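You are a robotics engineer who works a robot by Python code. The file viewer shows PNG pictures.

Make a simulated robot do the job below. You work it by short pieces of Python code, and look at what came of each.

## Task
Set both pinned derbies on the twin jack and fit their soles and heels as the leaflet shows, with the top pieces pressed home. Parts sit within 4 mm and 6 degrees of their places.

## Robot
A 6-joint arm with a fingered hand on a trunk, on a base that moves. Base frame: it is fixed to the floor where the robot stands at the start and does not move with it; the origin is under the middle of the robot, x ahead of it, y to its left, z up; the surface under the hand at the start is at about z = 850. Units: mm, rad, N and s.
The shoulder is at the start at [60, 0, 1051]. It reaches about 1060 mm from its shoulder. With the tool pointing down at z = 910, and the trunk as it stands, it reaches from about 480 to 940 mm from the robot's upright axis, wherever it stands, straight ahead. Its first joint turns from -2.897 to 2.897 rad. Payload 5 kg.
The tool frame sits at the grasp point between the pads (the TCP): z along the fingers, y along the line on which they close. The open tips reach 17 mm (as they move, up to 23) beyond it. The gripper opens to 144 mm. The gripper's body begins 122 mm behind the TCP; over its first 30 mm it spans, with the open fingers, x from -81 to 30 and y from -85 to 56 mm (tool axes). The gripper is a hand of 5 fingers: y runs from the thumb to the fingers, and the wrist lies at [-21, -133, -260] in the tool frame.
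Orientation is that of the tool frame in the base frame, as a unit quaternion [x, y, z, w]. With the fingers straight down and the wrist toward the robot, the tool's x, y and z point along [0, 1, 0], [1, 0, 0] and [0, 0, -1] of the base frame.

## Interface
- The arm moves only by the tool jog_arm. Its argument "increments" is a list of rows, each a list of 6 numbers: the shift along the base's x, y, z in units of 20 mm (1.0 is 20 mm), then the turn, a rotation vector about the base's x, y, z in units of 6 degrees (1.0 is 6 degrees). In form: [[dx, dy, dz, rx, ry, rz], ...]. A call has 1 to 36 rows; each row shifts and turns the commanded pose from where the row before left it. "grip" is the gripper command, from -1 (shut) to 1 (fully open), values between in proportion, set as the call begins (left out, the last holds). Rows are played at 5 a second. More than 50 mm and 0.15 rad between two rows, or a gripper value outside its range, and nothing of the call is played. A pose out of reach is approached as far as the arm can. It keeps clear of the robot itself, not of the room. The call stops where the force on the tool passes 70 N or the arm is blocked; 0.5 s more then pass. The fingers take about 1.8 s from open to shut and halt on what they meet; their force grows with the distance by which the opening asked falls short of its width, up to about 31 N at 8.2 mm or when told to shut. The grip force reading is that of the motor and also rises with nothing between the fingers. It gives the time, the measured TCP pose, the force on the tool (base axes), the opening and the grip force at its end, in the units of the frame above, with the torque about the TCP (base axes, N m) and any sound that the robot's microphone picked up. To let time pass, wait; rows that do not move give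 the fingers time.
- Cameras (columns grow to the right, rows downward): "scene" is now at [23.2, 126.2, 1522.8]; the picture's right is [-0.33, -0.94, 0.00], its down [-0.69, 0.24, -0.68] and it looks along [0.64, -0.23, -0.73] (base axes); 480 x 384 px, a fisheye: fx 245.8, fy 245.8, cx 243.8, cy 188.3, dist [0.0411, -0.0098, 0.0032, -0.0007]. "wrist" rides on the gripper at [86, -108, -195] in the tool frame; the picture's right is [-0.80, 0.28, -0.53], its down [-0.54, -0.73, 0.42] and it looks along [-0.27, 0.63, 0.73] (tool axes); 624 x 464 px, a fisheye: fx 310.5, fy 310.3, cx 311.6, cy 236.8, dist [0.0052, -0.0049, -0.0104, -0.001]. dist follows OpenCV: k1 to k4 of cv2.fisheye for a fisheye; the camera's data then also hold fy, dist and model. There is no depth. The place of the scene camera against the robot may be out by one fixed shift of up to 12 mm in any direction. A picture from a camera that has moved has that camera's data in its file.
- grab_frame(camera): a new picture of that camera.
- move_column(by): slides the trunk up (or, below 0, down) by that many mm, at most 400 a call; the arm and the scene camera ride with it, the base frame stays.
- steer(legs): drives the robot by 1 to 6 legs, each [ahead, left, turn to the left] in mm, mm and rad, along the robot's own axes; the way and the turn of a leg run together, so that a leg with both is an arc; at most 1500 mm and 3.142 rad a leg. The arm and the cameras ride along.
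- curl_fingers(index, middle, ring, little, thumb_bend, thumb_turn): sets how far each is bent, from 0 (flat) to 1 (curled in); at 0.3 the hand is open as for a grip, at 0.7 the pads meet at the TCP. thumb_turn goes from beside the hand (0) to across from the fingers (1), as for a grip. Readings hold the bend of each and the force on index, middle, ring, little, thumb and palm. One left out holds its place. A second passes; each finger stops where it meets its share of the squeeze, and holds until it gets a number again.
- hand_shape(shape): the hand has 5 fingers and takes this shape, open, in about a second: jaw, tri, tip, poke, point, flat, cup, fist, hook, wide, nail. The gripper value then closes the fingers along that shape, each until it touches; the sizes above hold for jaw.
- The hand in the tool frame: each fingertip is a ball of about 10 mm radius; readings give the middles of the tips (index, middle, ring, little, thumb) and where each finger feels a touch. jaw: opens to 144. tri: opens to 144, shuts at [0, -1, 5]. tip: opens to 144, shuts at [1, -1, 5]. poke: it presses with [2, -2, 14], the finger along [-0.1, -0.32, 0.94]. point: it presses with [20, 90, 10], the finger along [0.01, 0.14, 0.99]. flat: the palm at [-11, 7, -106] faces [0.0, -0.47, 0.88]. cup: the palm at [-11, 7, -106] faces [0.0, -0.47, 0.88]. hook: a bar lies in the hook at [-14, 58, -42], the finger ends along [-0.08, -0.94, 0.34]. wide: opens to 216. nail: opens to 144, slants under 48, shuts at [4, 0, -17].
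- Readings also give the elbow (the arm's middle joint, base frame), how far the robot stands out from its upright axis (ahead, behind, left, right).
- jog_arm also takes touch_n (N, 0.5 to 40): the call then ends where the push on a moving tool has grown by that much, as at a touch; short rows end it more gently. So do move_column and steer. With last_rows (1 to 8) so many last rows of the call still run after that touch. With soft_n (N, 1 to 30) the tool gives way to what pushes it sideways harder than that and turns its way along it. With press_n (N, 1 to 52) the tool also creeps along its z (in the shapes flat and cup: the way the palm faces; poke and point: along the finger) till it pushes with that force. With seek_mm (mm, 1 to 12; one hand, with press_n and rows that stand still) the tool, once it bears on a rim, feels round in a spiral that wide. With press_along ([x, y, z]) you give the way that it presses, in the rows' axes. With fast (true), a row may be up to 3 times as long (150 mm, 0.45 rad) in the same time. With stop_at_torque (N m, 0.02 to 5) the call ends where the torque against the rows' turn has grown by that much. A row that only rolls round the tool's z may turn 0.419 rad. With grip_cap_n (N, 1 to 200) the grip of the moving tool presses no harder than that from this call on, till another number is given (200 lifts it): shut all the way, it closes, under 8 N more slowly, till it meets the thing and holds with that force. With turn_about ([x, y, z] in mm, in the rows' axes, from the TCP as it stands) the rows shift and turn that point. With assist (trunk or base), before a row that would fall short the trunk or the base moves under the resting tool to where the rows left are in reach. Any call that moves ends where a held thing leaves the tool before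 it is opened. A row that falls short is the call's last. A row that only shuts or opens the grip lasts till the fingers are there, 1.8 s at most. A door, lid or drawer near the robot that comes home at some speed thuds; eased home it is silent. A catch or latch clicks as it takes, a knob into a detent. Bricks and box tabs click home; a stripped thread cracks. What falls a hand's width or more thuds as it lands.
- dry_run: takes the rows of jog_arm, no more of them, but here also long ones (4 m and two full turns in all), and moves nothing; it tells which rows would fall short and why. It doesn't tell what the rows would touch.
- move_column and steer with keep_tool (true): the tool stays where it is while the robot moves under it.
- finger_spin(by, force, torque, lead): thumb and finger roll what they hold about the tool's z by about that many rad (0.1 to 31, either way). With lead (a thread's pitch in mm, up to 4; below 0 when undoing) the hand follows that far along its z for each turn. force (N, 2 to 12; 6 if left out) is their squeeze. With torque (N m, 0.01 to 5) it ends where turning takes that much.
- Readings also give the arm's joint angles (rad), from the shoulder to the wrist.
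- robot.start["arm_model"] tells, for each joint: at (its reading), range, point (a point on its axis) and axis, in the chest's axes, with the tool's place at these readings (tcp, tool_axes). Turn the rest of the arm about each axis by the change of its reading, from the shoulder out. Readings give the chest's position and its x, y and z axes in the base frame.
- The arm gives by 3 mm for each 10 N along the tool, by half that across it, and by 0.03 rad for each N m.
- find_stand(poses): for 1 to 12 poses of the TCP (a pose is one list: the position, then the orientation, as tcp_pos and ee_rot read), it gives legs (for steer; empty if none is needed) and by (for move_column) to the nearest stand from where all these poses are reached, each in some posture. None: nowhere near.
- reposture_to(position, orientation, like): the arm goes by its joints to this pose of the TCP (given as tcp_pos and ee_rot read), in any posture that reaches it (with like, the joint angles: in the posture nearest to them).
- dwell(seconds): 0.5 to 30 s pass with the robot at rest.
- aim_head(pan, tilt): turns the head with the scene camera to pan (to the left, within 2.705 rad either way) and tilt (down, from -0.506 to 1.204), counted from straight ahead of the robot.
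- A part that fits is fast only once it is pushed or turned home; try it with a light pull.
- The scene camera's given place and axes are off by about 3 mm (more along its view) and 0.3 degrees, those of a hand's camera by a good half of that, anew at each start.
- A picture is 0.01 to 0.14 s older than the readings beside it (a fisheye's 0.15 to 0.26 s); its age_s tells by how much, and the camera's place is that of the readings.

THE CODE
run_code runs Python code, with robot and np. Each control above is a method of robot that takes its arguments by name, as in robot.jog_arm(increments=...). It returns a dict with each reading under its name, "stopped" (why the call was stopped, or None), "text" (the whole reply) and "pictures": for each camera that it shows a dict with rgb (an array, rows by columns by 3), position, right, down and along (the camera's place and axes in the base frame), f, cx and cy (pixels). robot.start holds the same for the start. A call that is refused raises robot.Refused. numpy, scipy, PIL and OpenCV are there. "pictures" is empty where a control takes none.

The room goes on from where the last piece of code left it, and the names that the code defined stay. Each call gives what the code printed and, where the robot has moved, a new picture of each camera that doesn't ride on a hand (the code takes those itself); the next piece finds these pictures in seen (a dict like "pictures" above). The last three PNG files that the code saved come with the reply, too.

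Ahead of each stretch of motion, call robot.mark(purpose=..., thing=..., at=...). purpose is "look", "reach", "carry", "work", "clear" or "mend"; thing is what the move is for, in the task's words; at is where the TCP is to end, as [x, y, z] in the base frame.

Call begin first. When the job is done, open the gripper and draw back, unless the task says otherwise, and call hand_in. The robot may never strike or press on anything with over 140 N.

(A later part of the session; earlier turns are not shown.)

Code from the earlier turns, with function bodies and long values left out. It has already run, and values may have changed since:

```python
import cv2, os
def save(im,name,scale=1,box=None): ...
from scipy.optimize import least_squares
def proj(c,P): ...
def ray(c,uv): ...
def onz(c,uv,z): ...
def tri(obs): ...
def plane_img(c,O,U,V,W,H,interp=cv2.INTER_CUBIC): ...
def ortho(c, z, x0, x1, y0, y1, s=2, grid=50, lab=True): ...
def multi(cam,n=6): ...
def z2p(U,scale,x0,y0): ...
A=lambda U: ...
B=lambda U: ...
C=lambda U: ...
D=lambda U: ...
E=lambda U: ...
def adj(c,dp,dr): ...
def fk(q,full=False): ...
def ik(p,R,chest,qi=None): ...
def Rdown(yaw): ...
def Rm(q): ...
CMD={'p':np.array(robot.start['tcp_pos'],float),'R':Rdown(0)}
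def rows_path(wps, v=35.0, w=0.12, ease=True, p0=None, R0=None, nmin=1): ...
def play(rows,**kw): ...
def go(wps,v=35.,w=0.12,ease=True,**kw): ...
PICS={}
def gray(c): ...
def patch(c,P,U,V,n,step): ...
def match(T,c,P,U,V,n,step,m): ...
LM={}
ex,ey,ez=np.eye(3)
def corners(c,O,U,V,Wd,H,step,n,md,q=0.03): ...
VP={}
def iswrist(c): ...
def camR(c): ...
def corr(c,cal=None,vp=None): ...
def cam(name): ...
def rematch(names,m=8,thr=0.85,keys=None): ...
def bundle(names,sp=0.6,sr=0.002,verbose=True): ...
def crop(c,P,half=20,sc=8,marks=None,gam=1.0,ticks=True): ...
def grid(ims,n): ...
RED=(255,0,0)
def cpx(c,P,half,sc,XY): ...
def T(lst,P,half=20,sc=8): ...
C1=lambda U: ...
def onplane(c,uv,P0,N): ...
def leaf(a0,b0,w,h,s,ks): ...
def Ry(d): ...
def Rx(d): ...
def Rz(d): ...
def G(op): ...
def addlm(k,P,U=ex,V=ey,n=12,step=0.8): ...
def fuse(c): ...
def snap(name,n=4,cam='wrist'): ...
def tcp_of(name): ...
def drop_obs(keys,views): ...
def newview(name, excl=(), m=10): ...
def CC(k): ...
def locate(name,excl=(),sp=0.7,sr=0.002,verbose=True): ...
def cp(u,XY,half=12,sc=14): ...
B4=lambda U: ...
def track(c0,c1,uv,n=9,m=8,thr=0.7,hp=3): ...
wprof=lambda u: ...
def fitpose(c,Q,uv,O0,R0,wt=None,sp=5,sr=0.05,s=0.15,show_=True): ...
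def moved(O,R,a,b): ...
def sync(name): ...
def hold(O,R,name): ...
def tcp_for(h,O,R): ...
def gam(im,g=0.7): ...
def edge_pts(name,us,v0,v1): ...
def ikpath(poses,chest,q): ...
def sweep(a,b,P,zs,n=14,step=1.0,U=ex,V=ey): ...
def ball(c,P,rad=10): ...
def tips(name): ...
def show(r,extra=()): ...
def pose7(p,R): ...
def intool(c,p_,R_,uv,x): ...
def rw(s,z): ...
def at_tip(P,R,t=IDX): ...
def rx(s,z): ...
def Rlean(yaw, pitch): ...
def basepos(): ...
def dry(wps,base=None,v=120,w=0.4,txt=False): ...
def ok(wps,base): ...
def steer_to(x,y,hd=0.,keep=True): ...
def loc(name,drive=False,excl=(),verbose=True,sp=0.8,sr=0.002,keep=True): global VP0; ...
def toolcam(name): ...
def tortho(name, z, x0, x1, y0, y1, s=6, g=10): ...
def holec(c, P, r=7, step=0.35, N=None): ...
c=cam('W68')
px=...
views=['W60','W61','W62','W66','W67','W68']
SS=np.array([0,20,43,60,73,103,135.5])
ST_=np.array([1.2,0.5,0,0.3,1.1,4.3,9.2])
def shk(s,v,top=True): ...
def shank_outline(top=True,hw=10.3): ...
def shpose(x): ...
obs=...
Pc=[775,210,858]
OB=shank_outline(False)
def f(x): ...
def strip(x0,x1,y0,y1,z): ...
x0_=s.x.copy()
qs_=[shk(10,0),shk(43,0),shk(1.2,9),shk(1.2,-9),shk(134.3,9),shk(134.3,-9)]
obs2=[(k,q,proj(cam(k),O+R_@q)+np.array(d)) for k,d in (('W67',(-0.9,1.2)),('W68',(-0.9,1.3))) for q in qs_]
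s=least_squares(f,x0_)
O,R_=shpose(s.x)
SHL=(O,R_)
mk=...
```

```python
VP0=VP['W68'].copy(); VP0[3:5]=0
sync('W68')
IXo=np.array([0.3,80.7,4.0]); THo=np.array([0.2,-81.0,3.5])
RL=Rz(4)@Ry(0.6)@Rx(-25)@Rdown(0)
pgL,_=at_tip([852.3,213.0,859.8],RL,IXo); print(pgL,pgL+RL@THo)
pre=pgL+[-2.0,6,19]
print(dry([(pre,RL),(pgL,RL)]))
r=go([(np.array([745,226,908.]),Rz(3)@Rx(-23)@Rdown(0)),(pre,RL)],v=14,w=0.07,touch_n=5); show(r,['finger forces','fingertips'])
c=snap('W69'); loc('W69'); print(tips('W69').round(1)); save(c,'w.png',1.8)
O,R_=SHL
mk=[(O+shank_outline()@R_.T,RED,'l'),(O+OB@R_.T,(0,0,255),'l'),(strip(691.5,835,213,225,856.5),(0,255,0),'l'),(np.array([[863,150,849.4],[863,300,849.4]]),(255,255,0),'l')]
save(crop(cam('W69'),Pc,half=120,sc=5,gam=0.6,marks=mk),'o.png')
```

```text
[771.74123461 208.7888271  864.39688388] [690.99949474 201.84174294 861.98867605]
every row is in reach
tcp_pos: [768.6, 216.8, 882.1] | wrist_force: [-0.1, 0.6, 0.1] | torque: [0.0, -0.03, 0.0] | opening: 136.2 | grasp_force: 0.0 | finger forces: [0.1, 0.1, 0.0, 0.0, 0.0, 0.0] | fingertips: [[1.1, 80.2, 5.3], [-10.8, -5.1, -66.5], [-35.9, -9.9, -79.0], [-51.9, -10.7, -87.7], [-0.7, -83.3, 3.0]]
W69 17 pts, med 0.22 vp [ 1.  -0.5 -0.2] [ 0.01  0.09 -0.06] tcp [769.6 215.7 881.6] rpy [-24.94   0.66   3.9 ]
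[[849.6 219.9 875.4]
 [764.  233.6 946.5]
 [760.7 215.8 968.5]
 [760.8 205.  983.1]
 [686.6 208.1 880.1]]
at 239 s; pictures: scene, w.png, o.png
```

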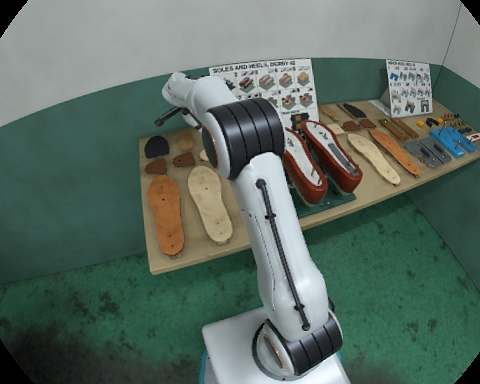

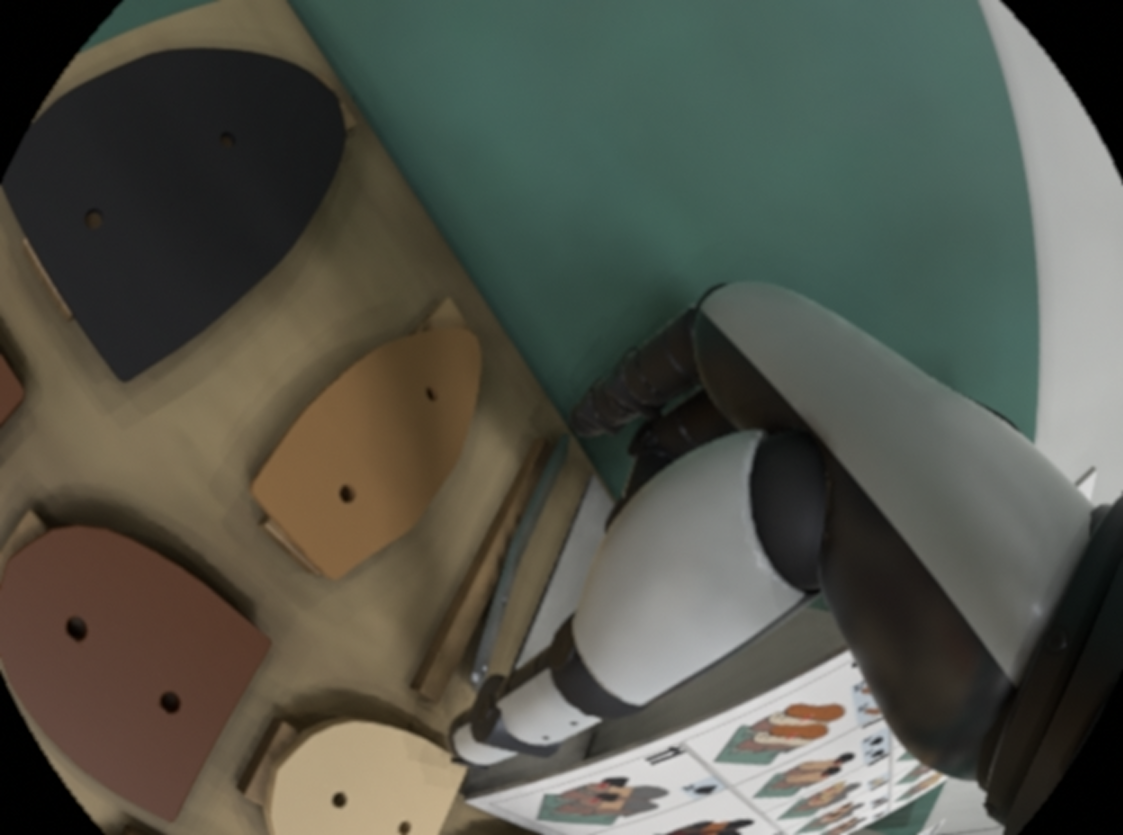

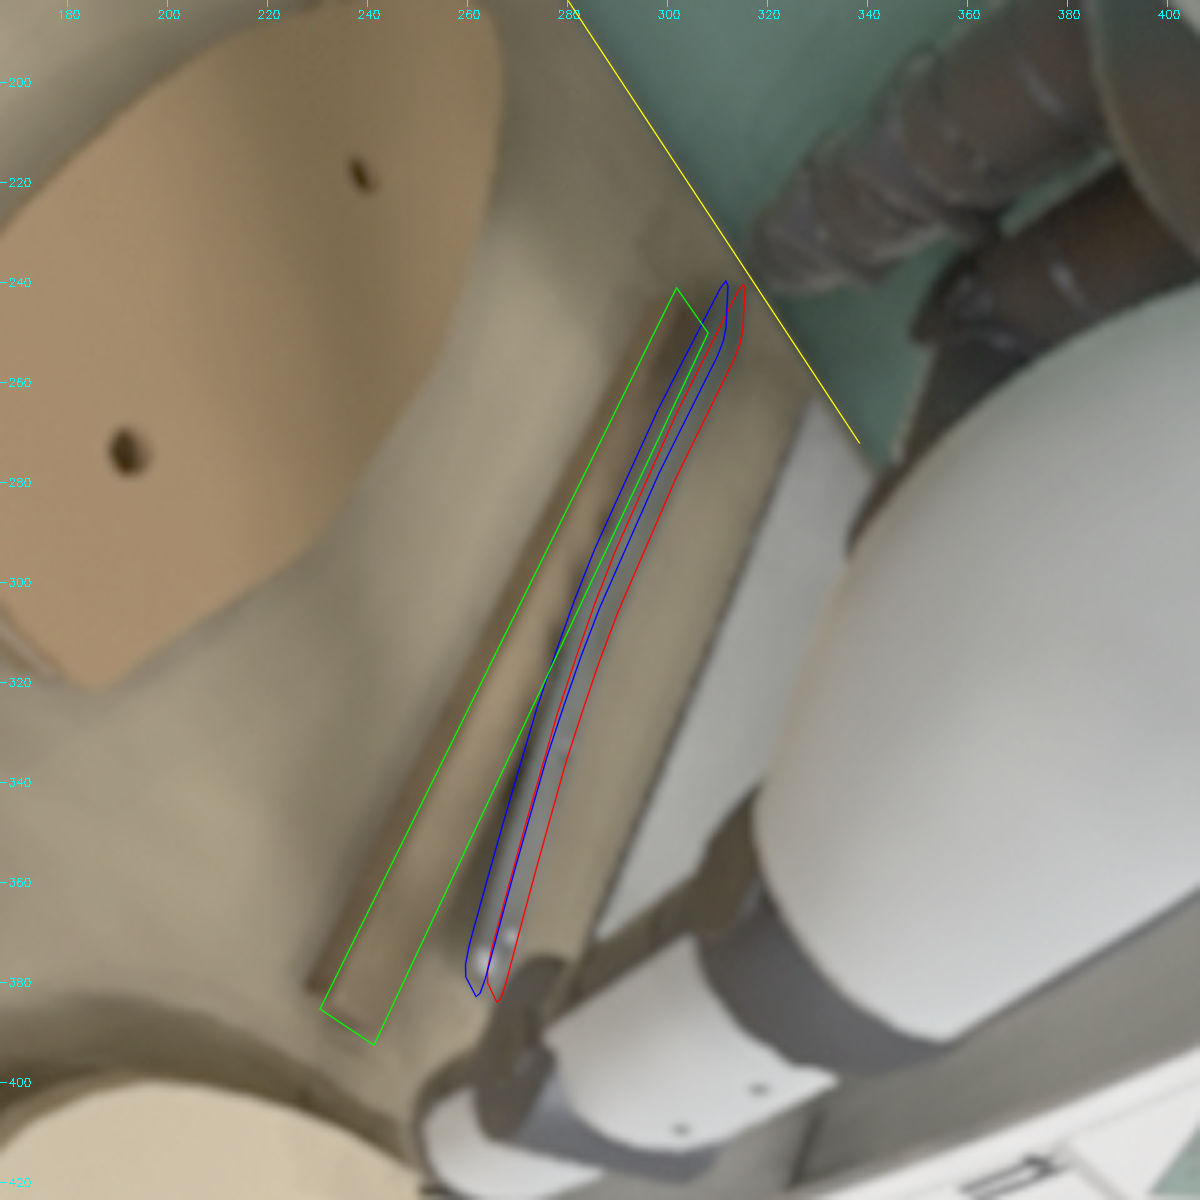

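```python
sync('W69')
IXo=np.array([0.4,79.0,4.8]); THo=np.array([-0.2,-80.0,3.3])
RL=Rz(4)@Ry(0.5)@Rx(-25)@Rdown(0)
pgL,_=at_tip([851.8,213.0,859.3],RL,IXo); print(pgL,pgL+RL@THo)
r=go([(pgL+[0,2,11],RL),(pgL+[0,0,5],RL),(pgL,RL)],v=3,touch_n=3,grip=G(140),ease=False); show(r,['finger forces','fingertips','touch'])
c=snap('W70'); loc('W70'); print(tips('W70').round(1))
save(crop(cam('W70'),Pc,half=120,sc=5,gam=0.6,marks=mk[:2]),'o.png')
```

```text
[772.91856537 209.15418561 864.5085489 ] [693.20110935 202.00004804 862.30049036]
tcp_pos: [774.0, 211.1, 864.1] | wrist_force: [0.4, 0.2, 1.1] | torque: [0.02, 0.0, 0.04] | opening: 138.0 | grasp_force: 0.0 | finger forces: [0.1, 0.1, 0.0, 0.0, 0.2, 0.1] | fingertips: [[0.5, 79.5, 4.0], [-10.8, -5.1, -66.5], [-35.9, -9.9, -79.0], [-51.9, -10.7, -87.7], [-0.1, -81.1, 3.3]]
W70 14 pts, med 0.24 vp [-0. -1.  2.] [ 0.15  0.01 -0.02] tcp [774.  209.  865.5] rpy [-24.86   0.46   3.97]
[[853.4 213.3 861. ]
 [768.2 226.8 930.4]
 [764.8 209.  952.3]
 [764.9 198.2 966.9]
 [693.2 201.9 863.2]]
at 243 s; pictures: scene, o.png
```

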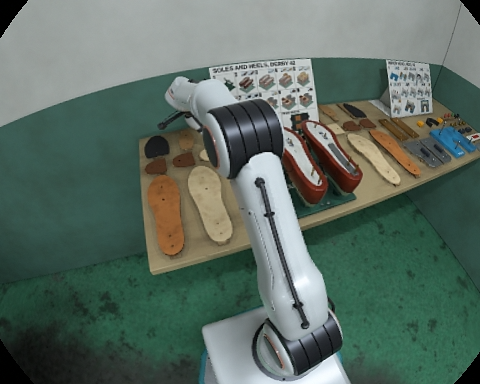

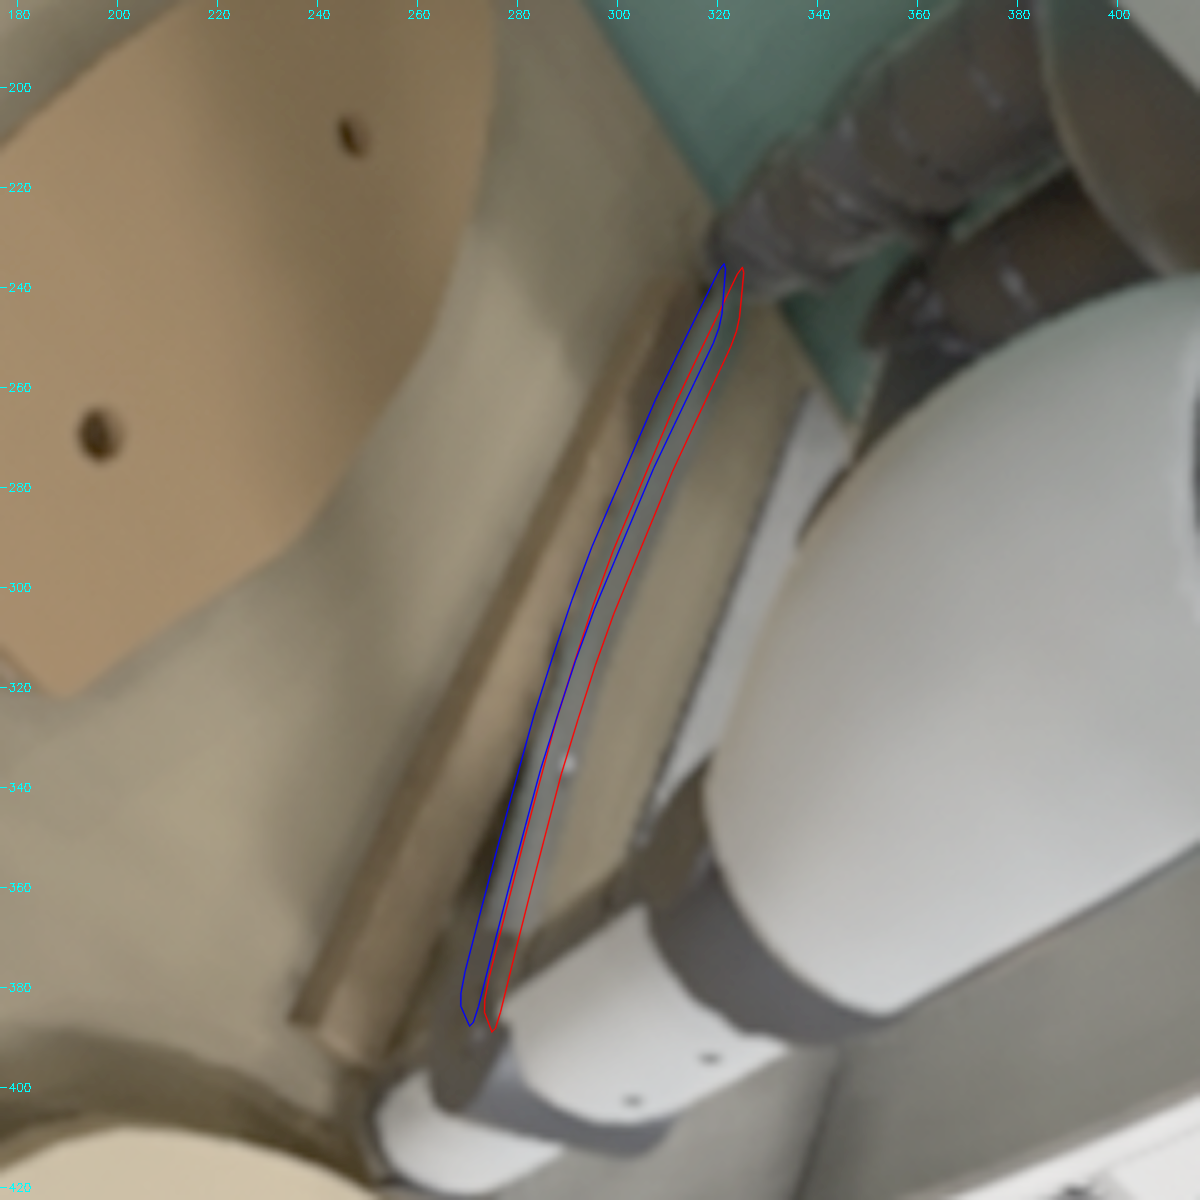

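```python
pg=CMD['p']+[-0.5,0,-1.2]
rows=np.vstack([rows_path([(pg,RL)],v=1.3,w=0.05,ease=False),np.zeros((1,6))])
r=play(rows); show(r,['finger forces'])
r=play(np.zeros((5,6)),grip=G(120),grip_cap_n=10); show(r,['finger forces','fingertips','touch'])
c=snap('W71'); loc('W71'); print(tips('W71').round(1))
save(crop(cam('W71'),Pc,half=120,sc=5,gam=0.6,marks=[(tips('W71')[[0,4]],RED)]),'o.png')
```

```text
tcp_pos: [773.6, 209.3, 863.9] | wrist_force: [-0.3, 0.4, 0.4] | torque: [0.02, 0.01, 0.02] | opening: 138.1 | grasp_force: 0.0 | finger forces: [0.5, 0.0, 0.0, 0.1, 0.3, 0.1]
tcp_pos: [774.7, 209.0, 865.5] | wrist_force: [2.7, 0.6, 4.5] | torque: [-0.01, -0.07, -0.03] | opening: 132.6 | grasp_force: 9.5 | finger forces: [6.4, 0.0, 0.0, 0.0, 2.7, 0.0] | fingertips: [[-0.6, 68.9, 6.8], [-12.1, -4.0, -82.8], [-34.9, -7.1, -93.2], [-52.2, -8.8, -99.6], [-1.3, -67.0, 7.0]] | touch: [[1.2, 66.5, 9.7], None, None, None, [0.5, -65.8, 12.7]]
W71 14 pts, med 0.27 vp [ 0.2  0.7 -0.9] [ 0.07  0.09 -0.01] tcp [774.6 209.5 865.5] rpy [-24.92   0.24   4.08]
[[843.5 211.  859.3]
 [769.2 233.1 945.7]
 [767.3 216.6 964.8]
 [766.6 203.6 977.9]
 [708.  200.6 860. ]]
at 245 s; pictures: scene, o.png
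```

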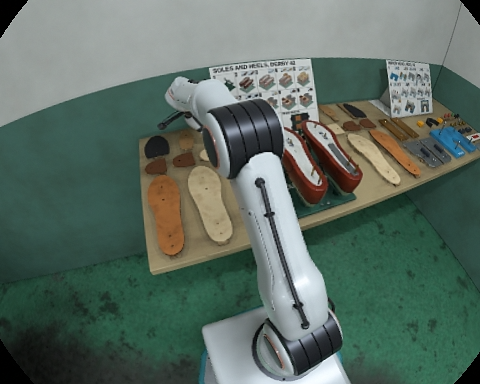

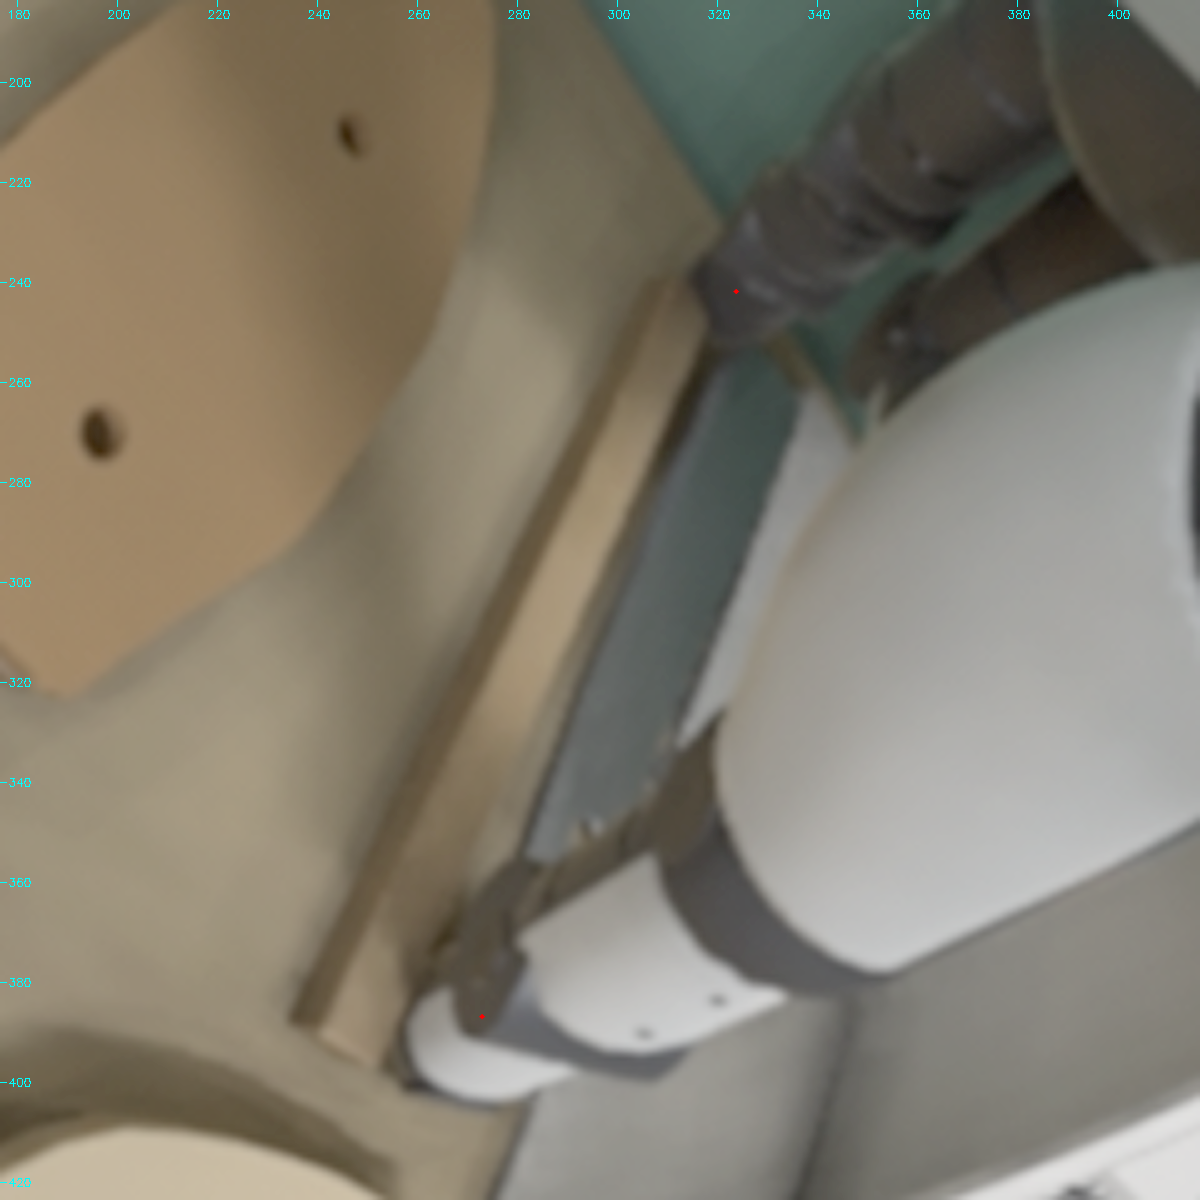

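```python
save(gam(grid([ortho(cam('W71'),z,660,880,150,240,s=5,grid=10) for z in (849.4,853,858)],3),0.6),'w.png')
cS=snap('S71',cam='scene')
save(crop(cS,[770,200,855],half=40,sc=12,gam=0.7),'o.png')
```

```text
at 245 s; pictures: w.png, o.png
```

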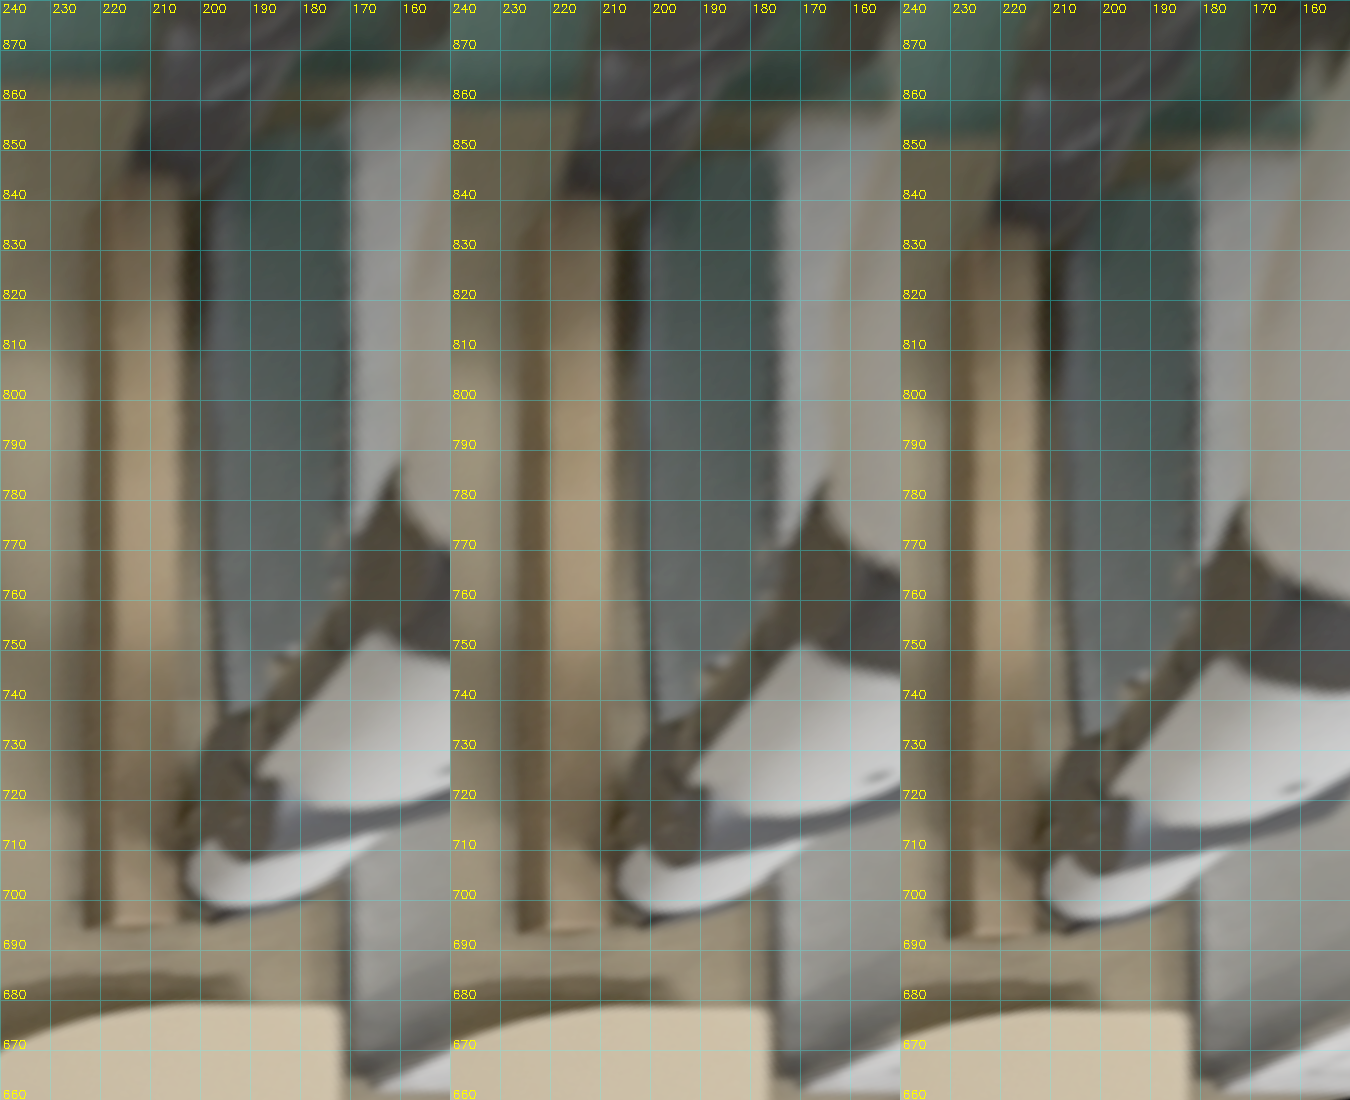

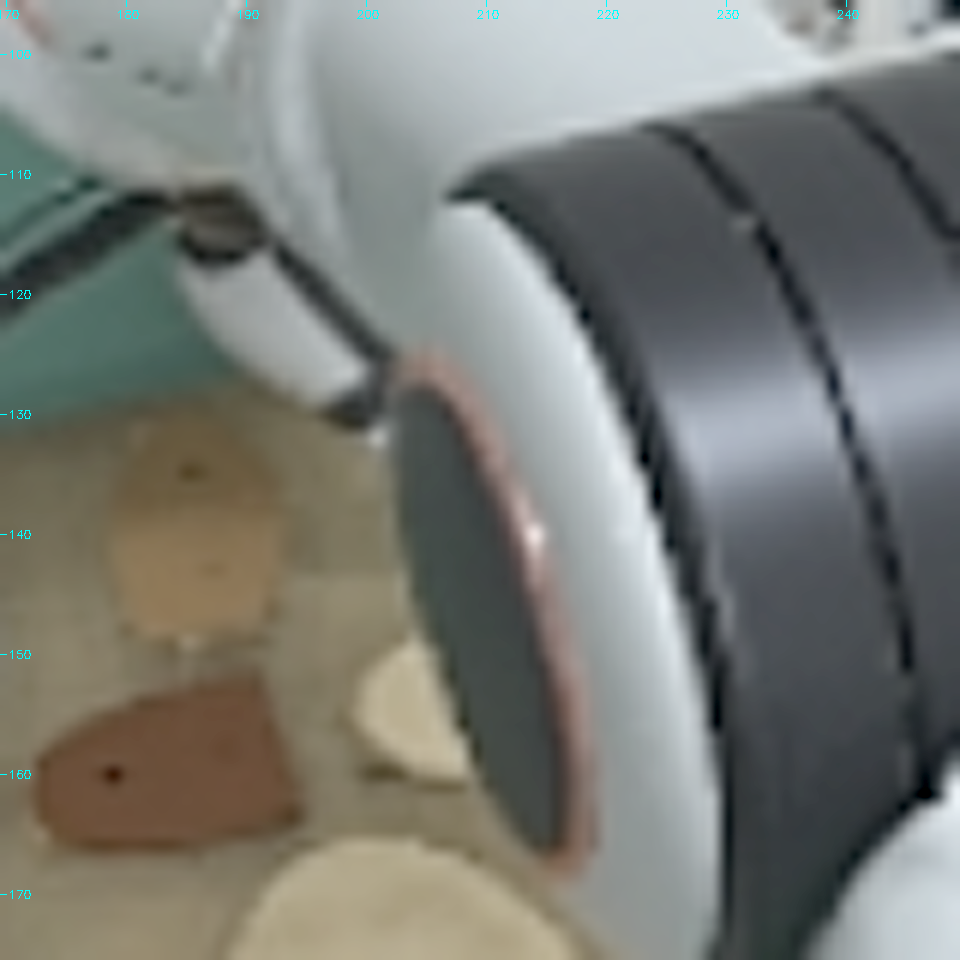

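```python
def side(name,y,x0,x1,z0,z1,s=3,g=20):
    c=cam(name); W=int((x1-x0)*s);H=int((z1-z0)*s)
    im=plane_img(c,[x0,y,z1],[1/s,0,0],[0,0,-1/s],W,H).copy(); ov=im.copy()
    for z in range(int(np.ceil(z0/g))*g,int(z1)+1,g): i=int(round((z1-z)*s)); cv2.line(ov,(0,i),(W,i),(0,255,255),1)
    for x in range(int(np.ceil(x0/g))*g,int(x1)+1,g): j=int(round((x-x0)*s)); cv2.line(ov,(j,0),(j,H),(0,255,255),1)
    im=cv2.addWeighted(ov,0.25,im,0.75,0)
    for z in range(int(np.ceil(z0/g))*g,int(z1)+1,g): cv2.putText(im,str(z),(2,int(round((z1-z)*s))-2),0,0.4,(255,255,0),1)
    for x in range(int(np.ceil(x0/g))*g,int(x1)+1,g): cv2.putText(im,str(x),(int(round((x-x0)*s))+2,12),0,0.4,(255,255,0),1)
    return im
save(gam(grid([side(k,174,640,880,830,1060,s=3.5) for k in('W69','W71','W68','W67')],2),0.7),'o.png')
save(gam(grid([side(k,-248,640,880,830,1060,s=3.5) for k in('W52','W53')],2),0.7),'w.png')
```

```text
at 245 s; pictures: o.png, w.png
```

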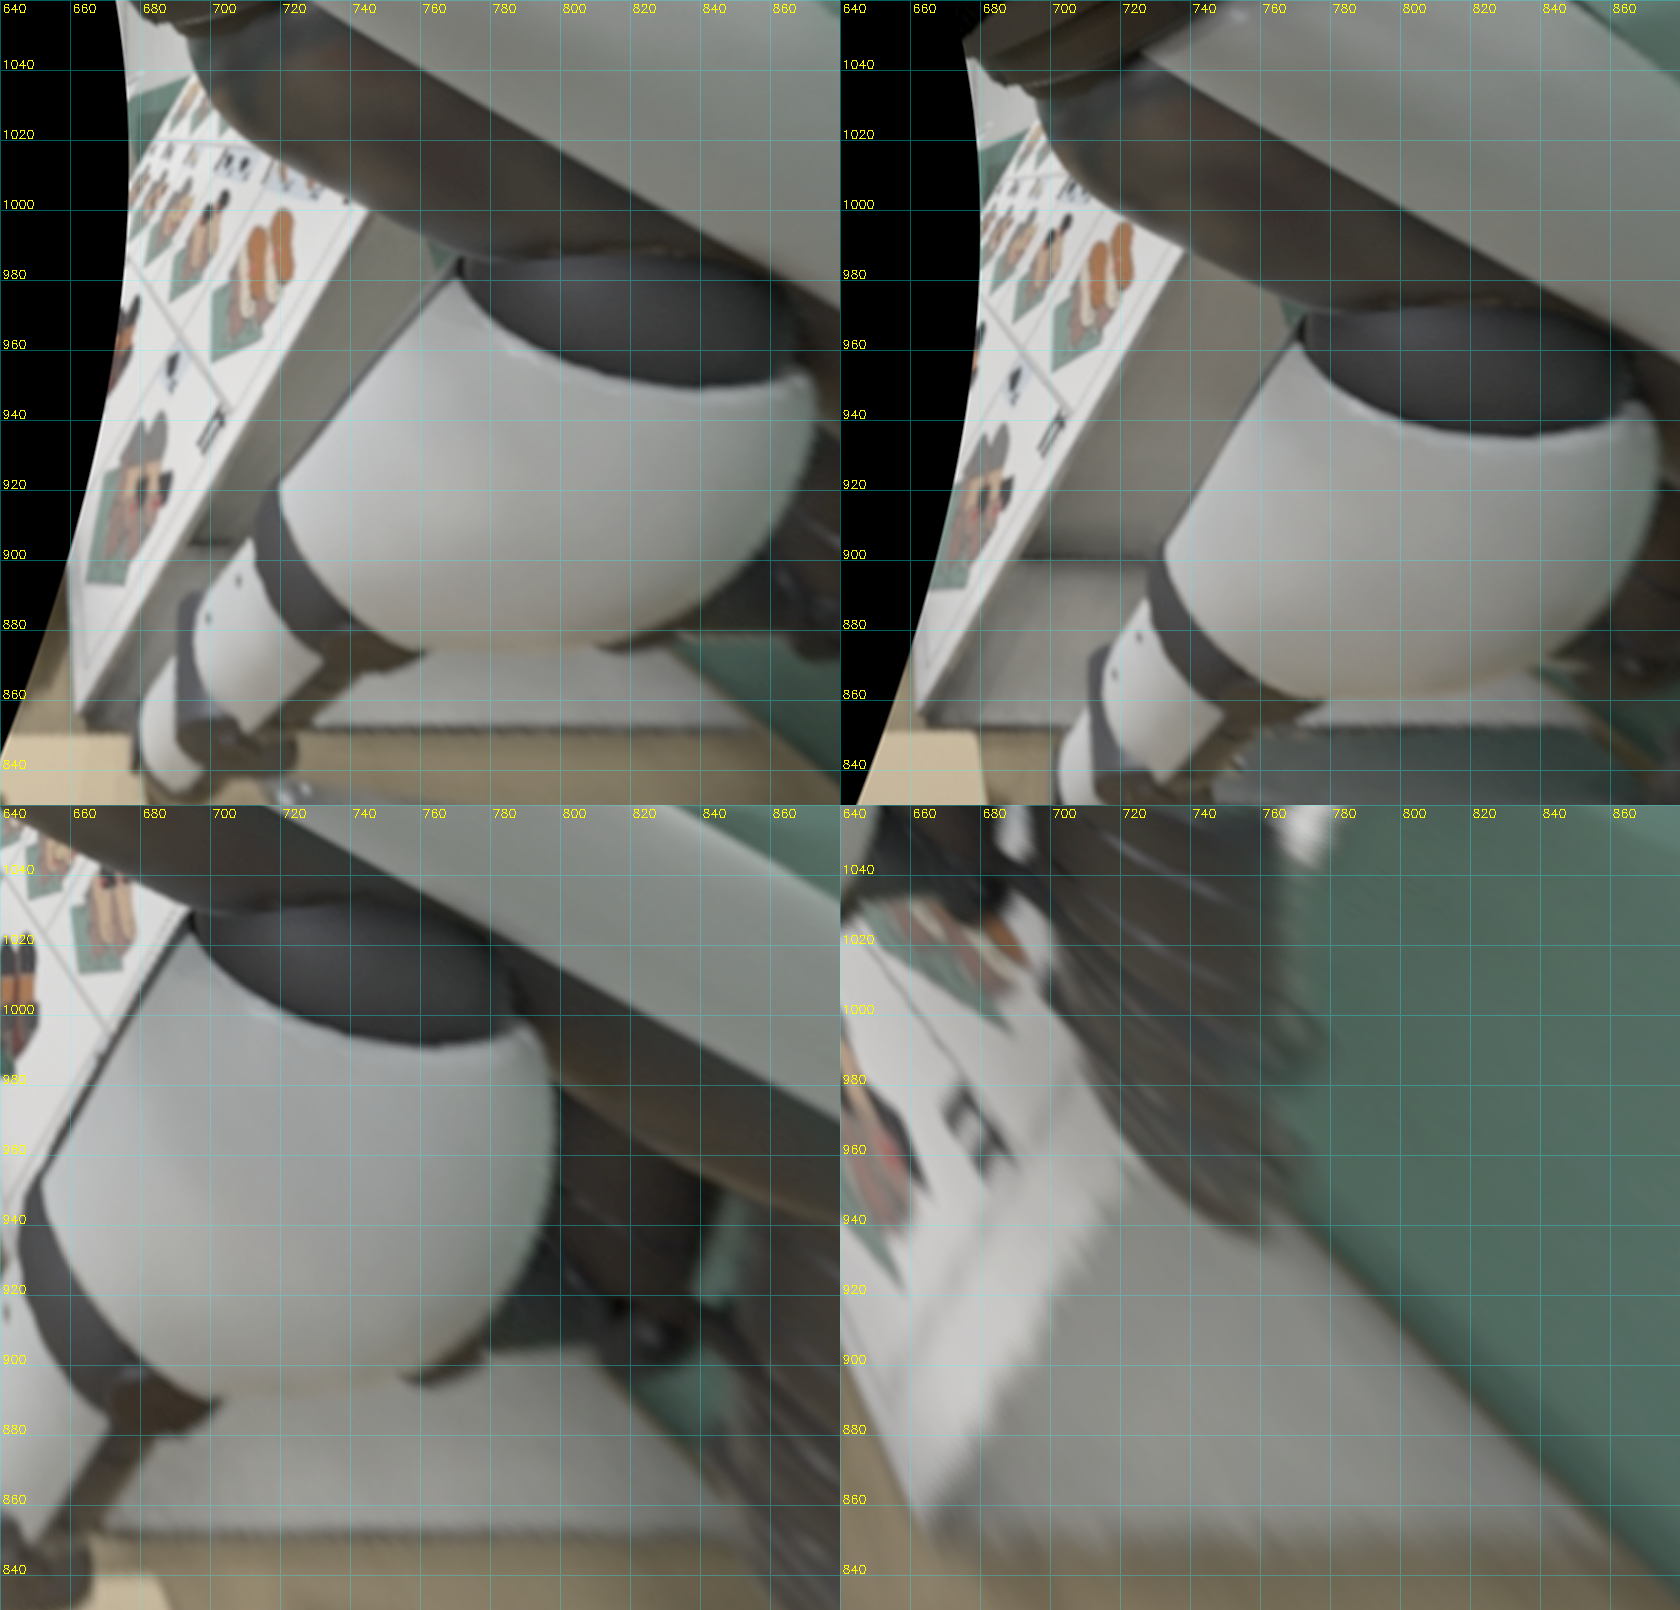

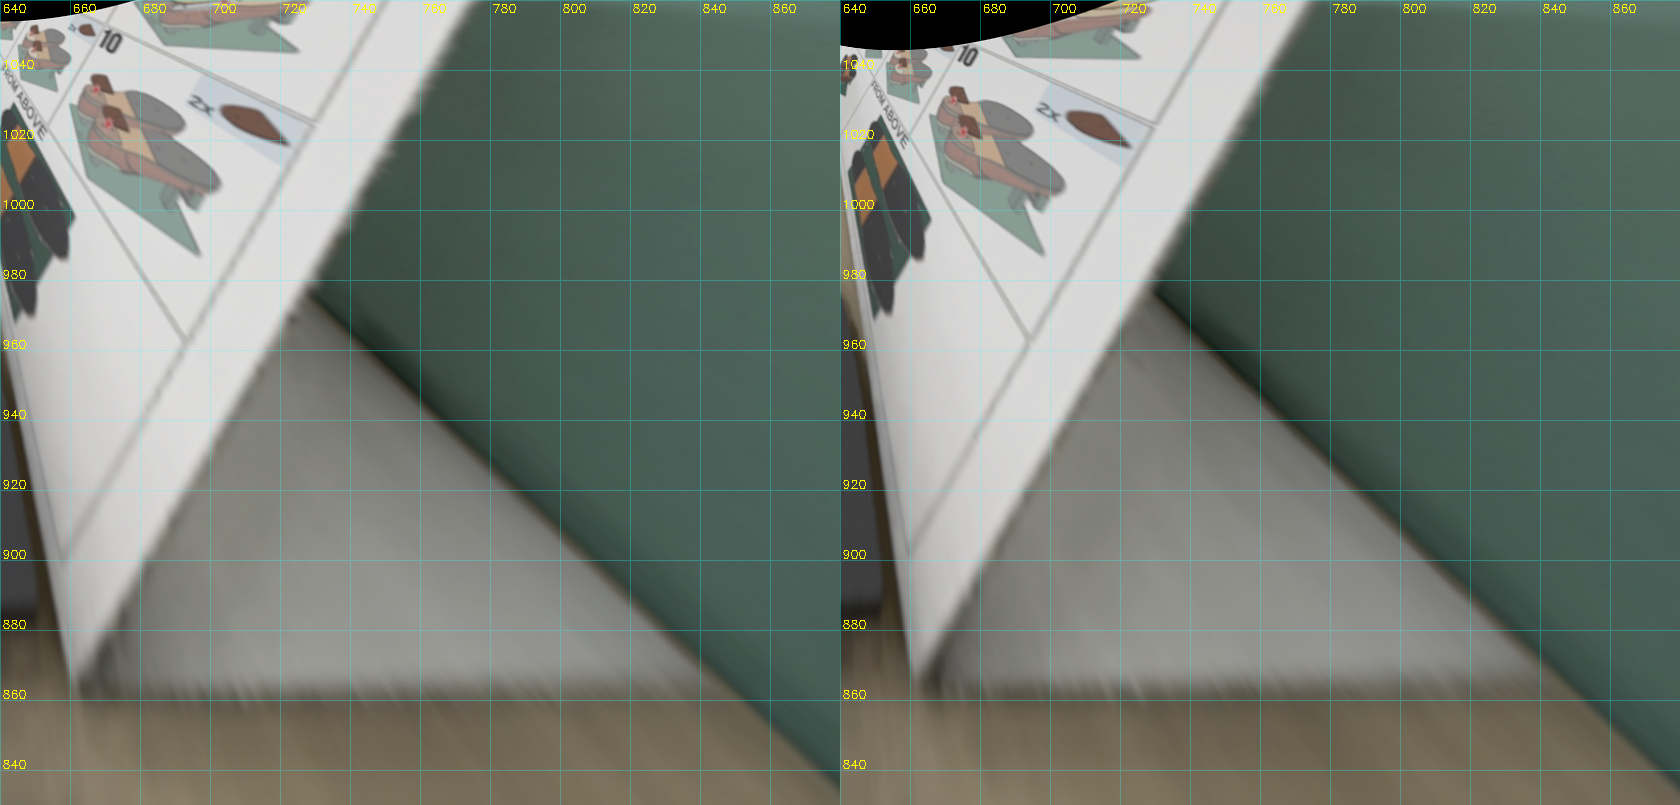

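```python
sync('W71')
IXc=np.array([0.0,59.5,5.6]); THc=np.array([0.2,-60.0,3.7])
def RLean(yaw,lean,pitch=0.):  # lean: top of the hand to the left; pitch>0: thumb lower
    return Rz(yaw)@Ry(-pitch)@Rx(-lean)@Rdown(0)
Ra=RLean(7,34,0)
pa,_=at_tip([833,199,881],Ra,IXc); print(pa,pa+Ra@THc)
Rb=RLean(12,38,0); pb,_=at_tip([836,189,865],Rb,IXc)
print(dry([(pa,Ra),(pb,Rb)]))
robot.mark(purpose='mend',thing='left shank',at=pb.tolist())
r=go([(CMD['p']+[0.5,3,14],CMD['R'])],v=5,ease=False); show(r,['finger forces'])
r=go([(pa,Ra)],v=6,w=0.04,grip=G(100),touch_n=5); show(r,['finger forces','fingertips'])
c=snap('W72'); loc('W72'); print(tips('W72').round(1)); save(c,'w.png',1.8)
save(gam(grid([ortho(cam('W72'),z,660,880,150,240,s=5,grid=10) for z in (849.4,853,860)],3),0.6),'o.png')
```

```text
[773.56187253 194.85691275 885.64261041] [714.24104593 185.65573213 882.46333281]
every row is in reach
stopped: stopped in row 3: the held thing left the tool; the commanded pose is now the measured one | tcp_pos: [772.5, 213.3, 874.7] | wrist_force: [-0.7, 0.3, 1.1] | torque: [-0.04, -0.08, 0.01] | opening: 128.6 | grasp_force: 9.8 | finger forces: [0.9, 0.0, 0.0, 0.0, 0.1, 0.0]
tcp_pos: [775.4, 193.5, 885.9] | wrist_force: [-0.1, 0.5, -0.5] | torque: [0.01, -0.03, -0.01] | opening: 99.6 | grasp_force: 0.1 | finger forces: [0.0, 0.1, 0.0, 0.0, 0.0, 0.0] | fingertips: [[-0.1, 60.5, 6.2], [-12.4, -4.5, -67.3], [-34.9, -10.0, -77.6], [-50.7, -11.6, -87.5], [0.6, -61.1, 3.6]]
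W72 22 pts, med 0.26 vp [-0.1 -0.5 -0.5] [0.31 0.06 0.06] tcp [775.3 192.8 884.9] rpy [-33.77  -0.     6.93]
[[835.8 196.6 879.8]
 [767.6 219.2 947.7]
 [763.7 205.6 968.8]
 [763.  197.9 985.8]
 [714.9 184.  881.5]]
at 248 s; pictures: scene, w.png, o.png
```

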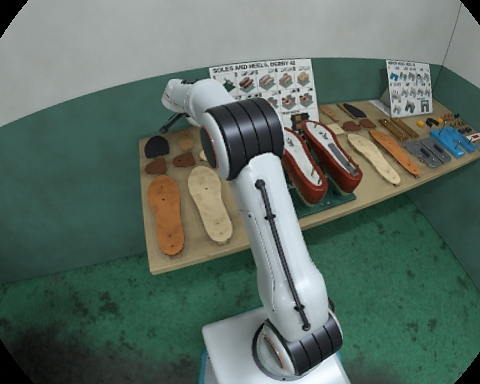

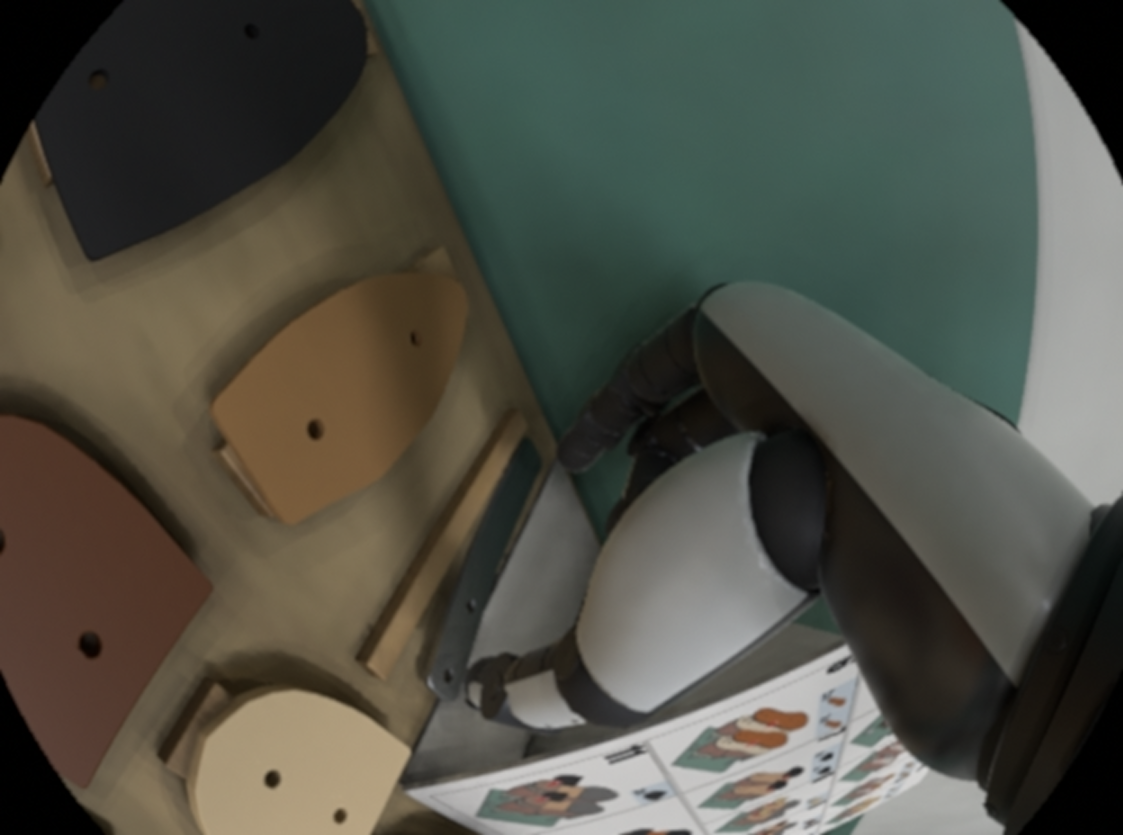

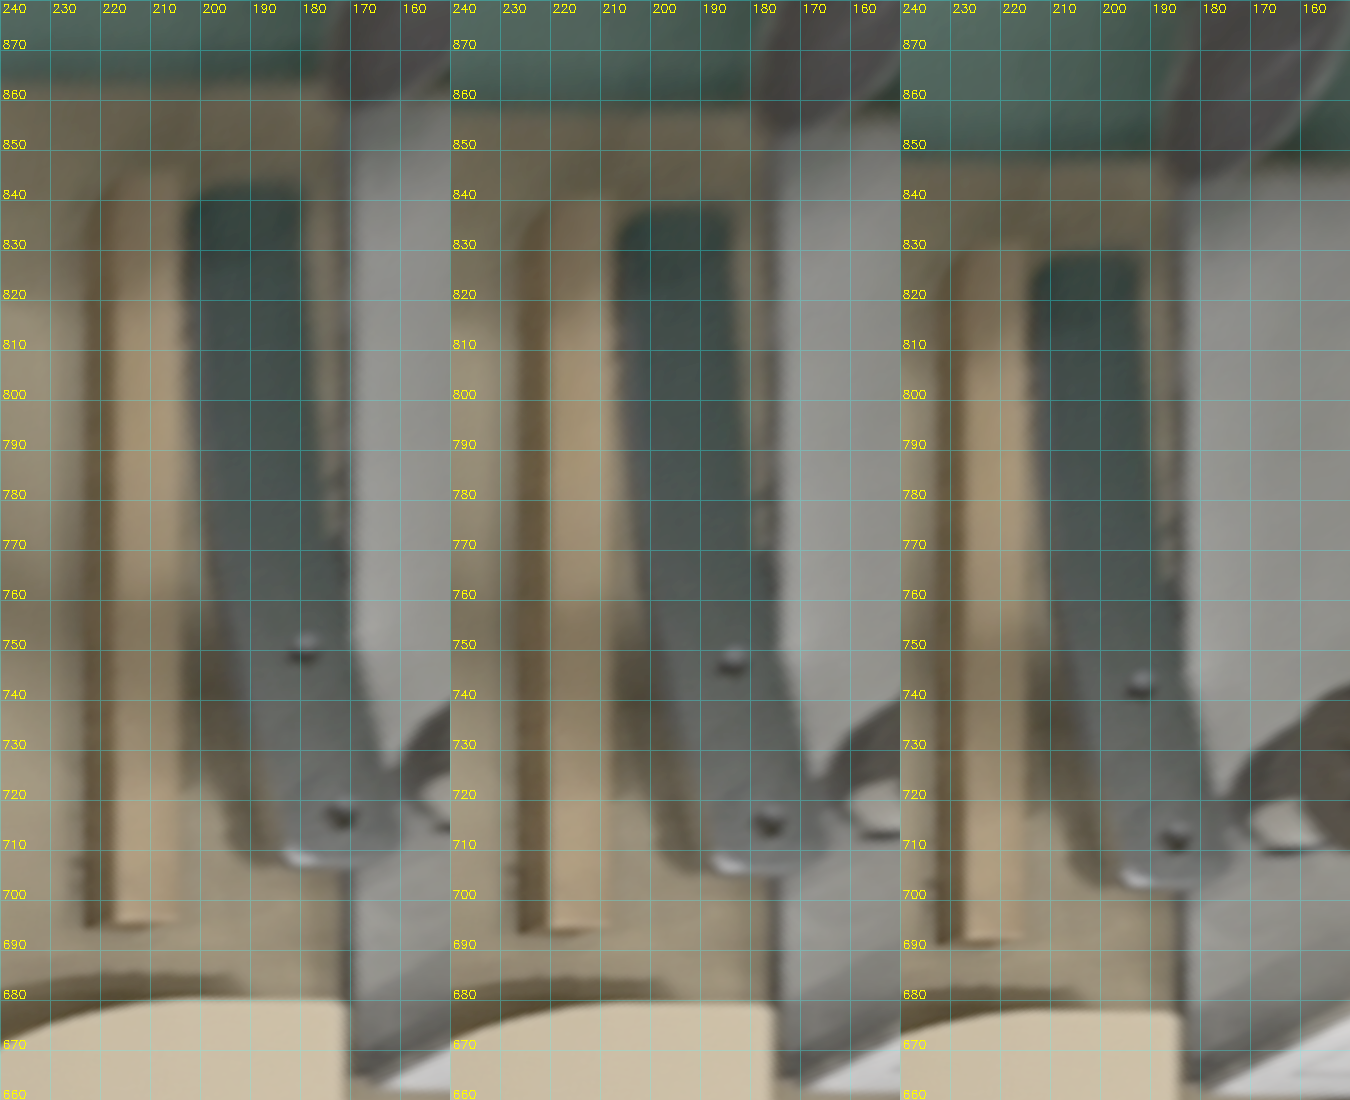

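```python
sync('W72')
IXc=np.array([0.0,57.0,6.0]); THc=np.array([0.4,-57.6,3.7])
Rb=RLean(19.4,40,0.3)
p1_,_=at_tip([830,202,877],Rb,IXc); p2_,_=at_tip([829,197,868],Rb,IXc); p3_,_=at_tip([829,197,863.2],Rb,IXc); print(p3_,p3_+Rb@THc)
print(dry([(p1_,Rb),(p3_,Rb)]))
r=go([(p1_,Rb),(p2_,Rb),(p3_,Rb)],v=3.5,w=0.035,grip=G(93),touch_n=4.5,ease=False); show(r,['finger forces','fingertips','touch'])
c=snap('W73'); loc('W73'); print(tips('W73').round(1))
save(crop(cam('W73'),[770,195,858],half=120,sc=5,gam=0.6,marks=[(tips('W73')[[0,4]],RED)]),'w.png')
save(gam(grid([ortho(cam('W73'),z,660,880,150,240,s=5,grid=10) for z in (853,856.5,864)],3),0.6),'o.png')
```

```text
[773.93329163 181.69683229 867.49775372] [720.30788254 160.6157304  864.10472509]
every row is in reach
tcp_pos: [773.1, 182.1, 869.1] | wrist_force: [0.0, 0.5, 2.3] | torque: [-0.03, 0.06, 0.0] | opening: 92.7 | grasp_force: 0.1 | finger forces: [0.5, 0.0, 0.0, 0.0, 1.6, 0.0] | fingertips: [[-0.6, 57.2, 6.1], [-11.7, -5.2, -67.3], [-34.9, -10.0, -77.6], [-50.9, -11.3, -86.4], [-0.4, -57.9, 4.5]] | touch: [[5.0, 62.3, 16.9], None, None, None, [5.4, -64.9, 16.2]]
W73 10 pts, med 0.23 vp [0.3 0.8 2.8] [ 0.15  0.08 -0.11] tcp [774.  182.3 871.7] rpy [-40.01  -0.2   19.24]
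[[829.5 197.  867.6]
 [757.6 212.9 930.8]
 [756.7 200.8 953.5]
 [757.6 194.1 970.6]
 [720.4 160.2 868.3]]
at 251 s; pictures: scene, w.png, o.png
```

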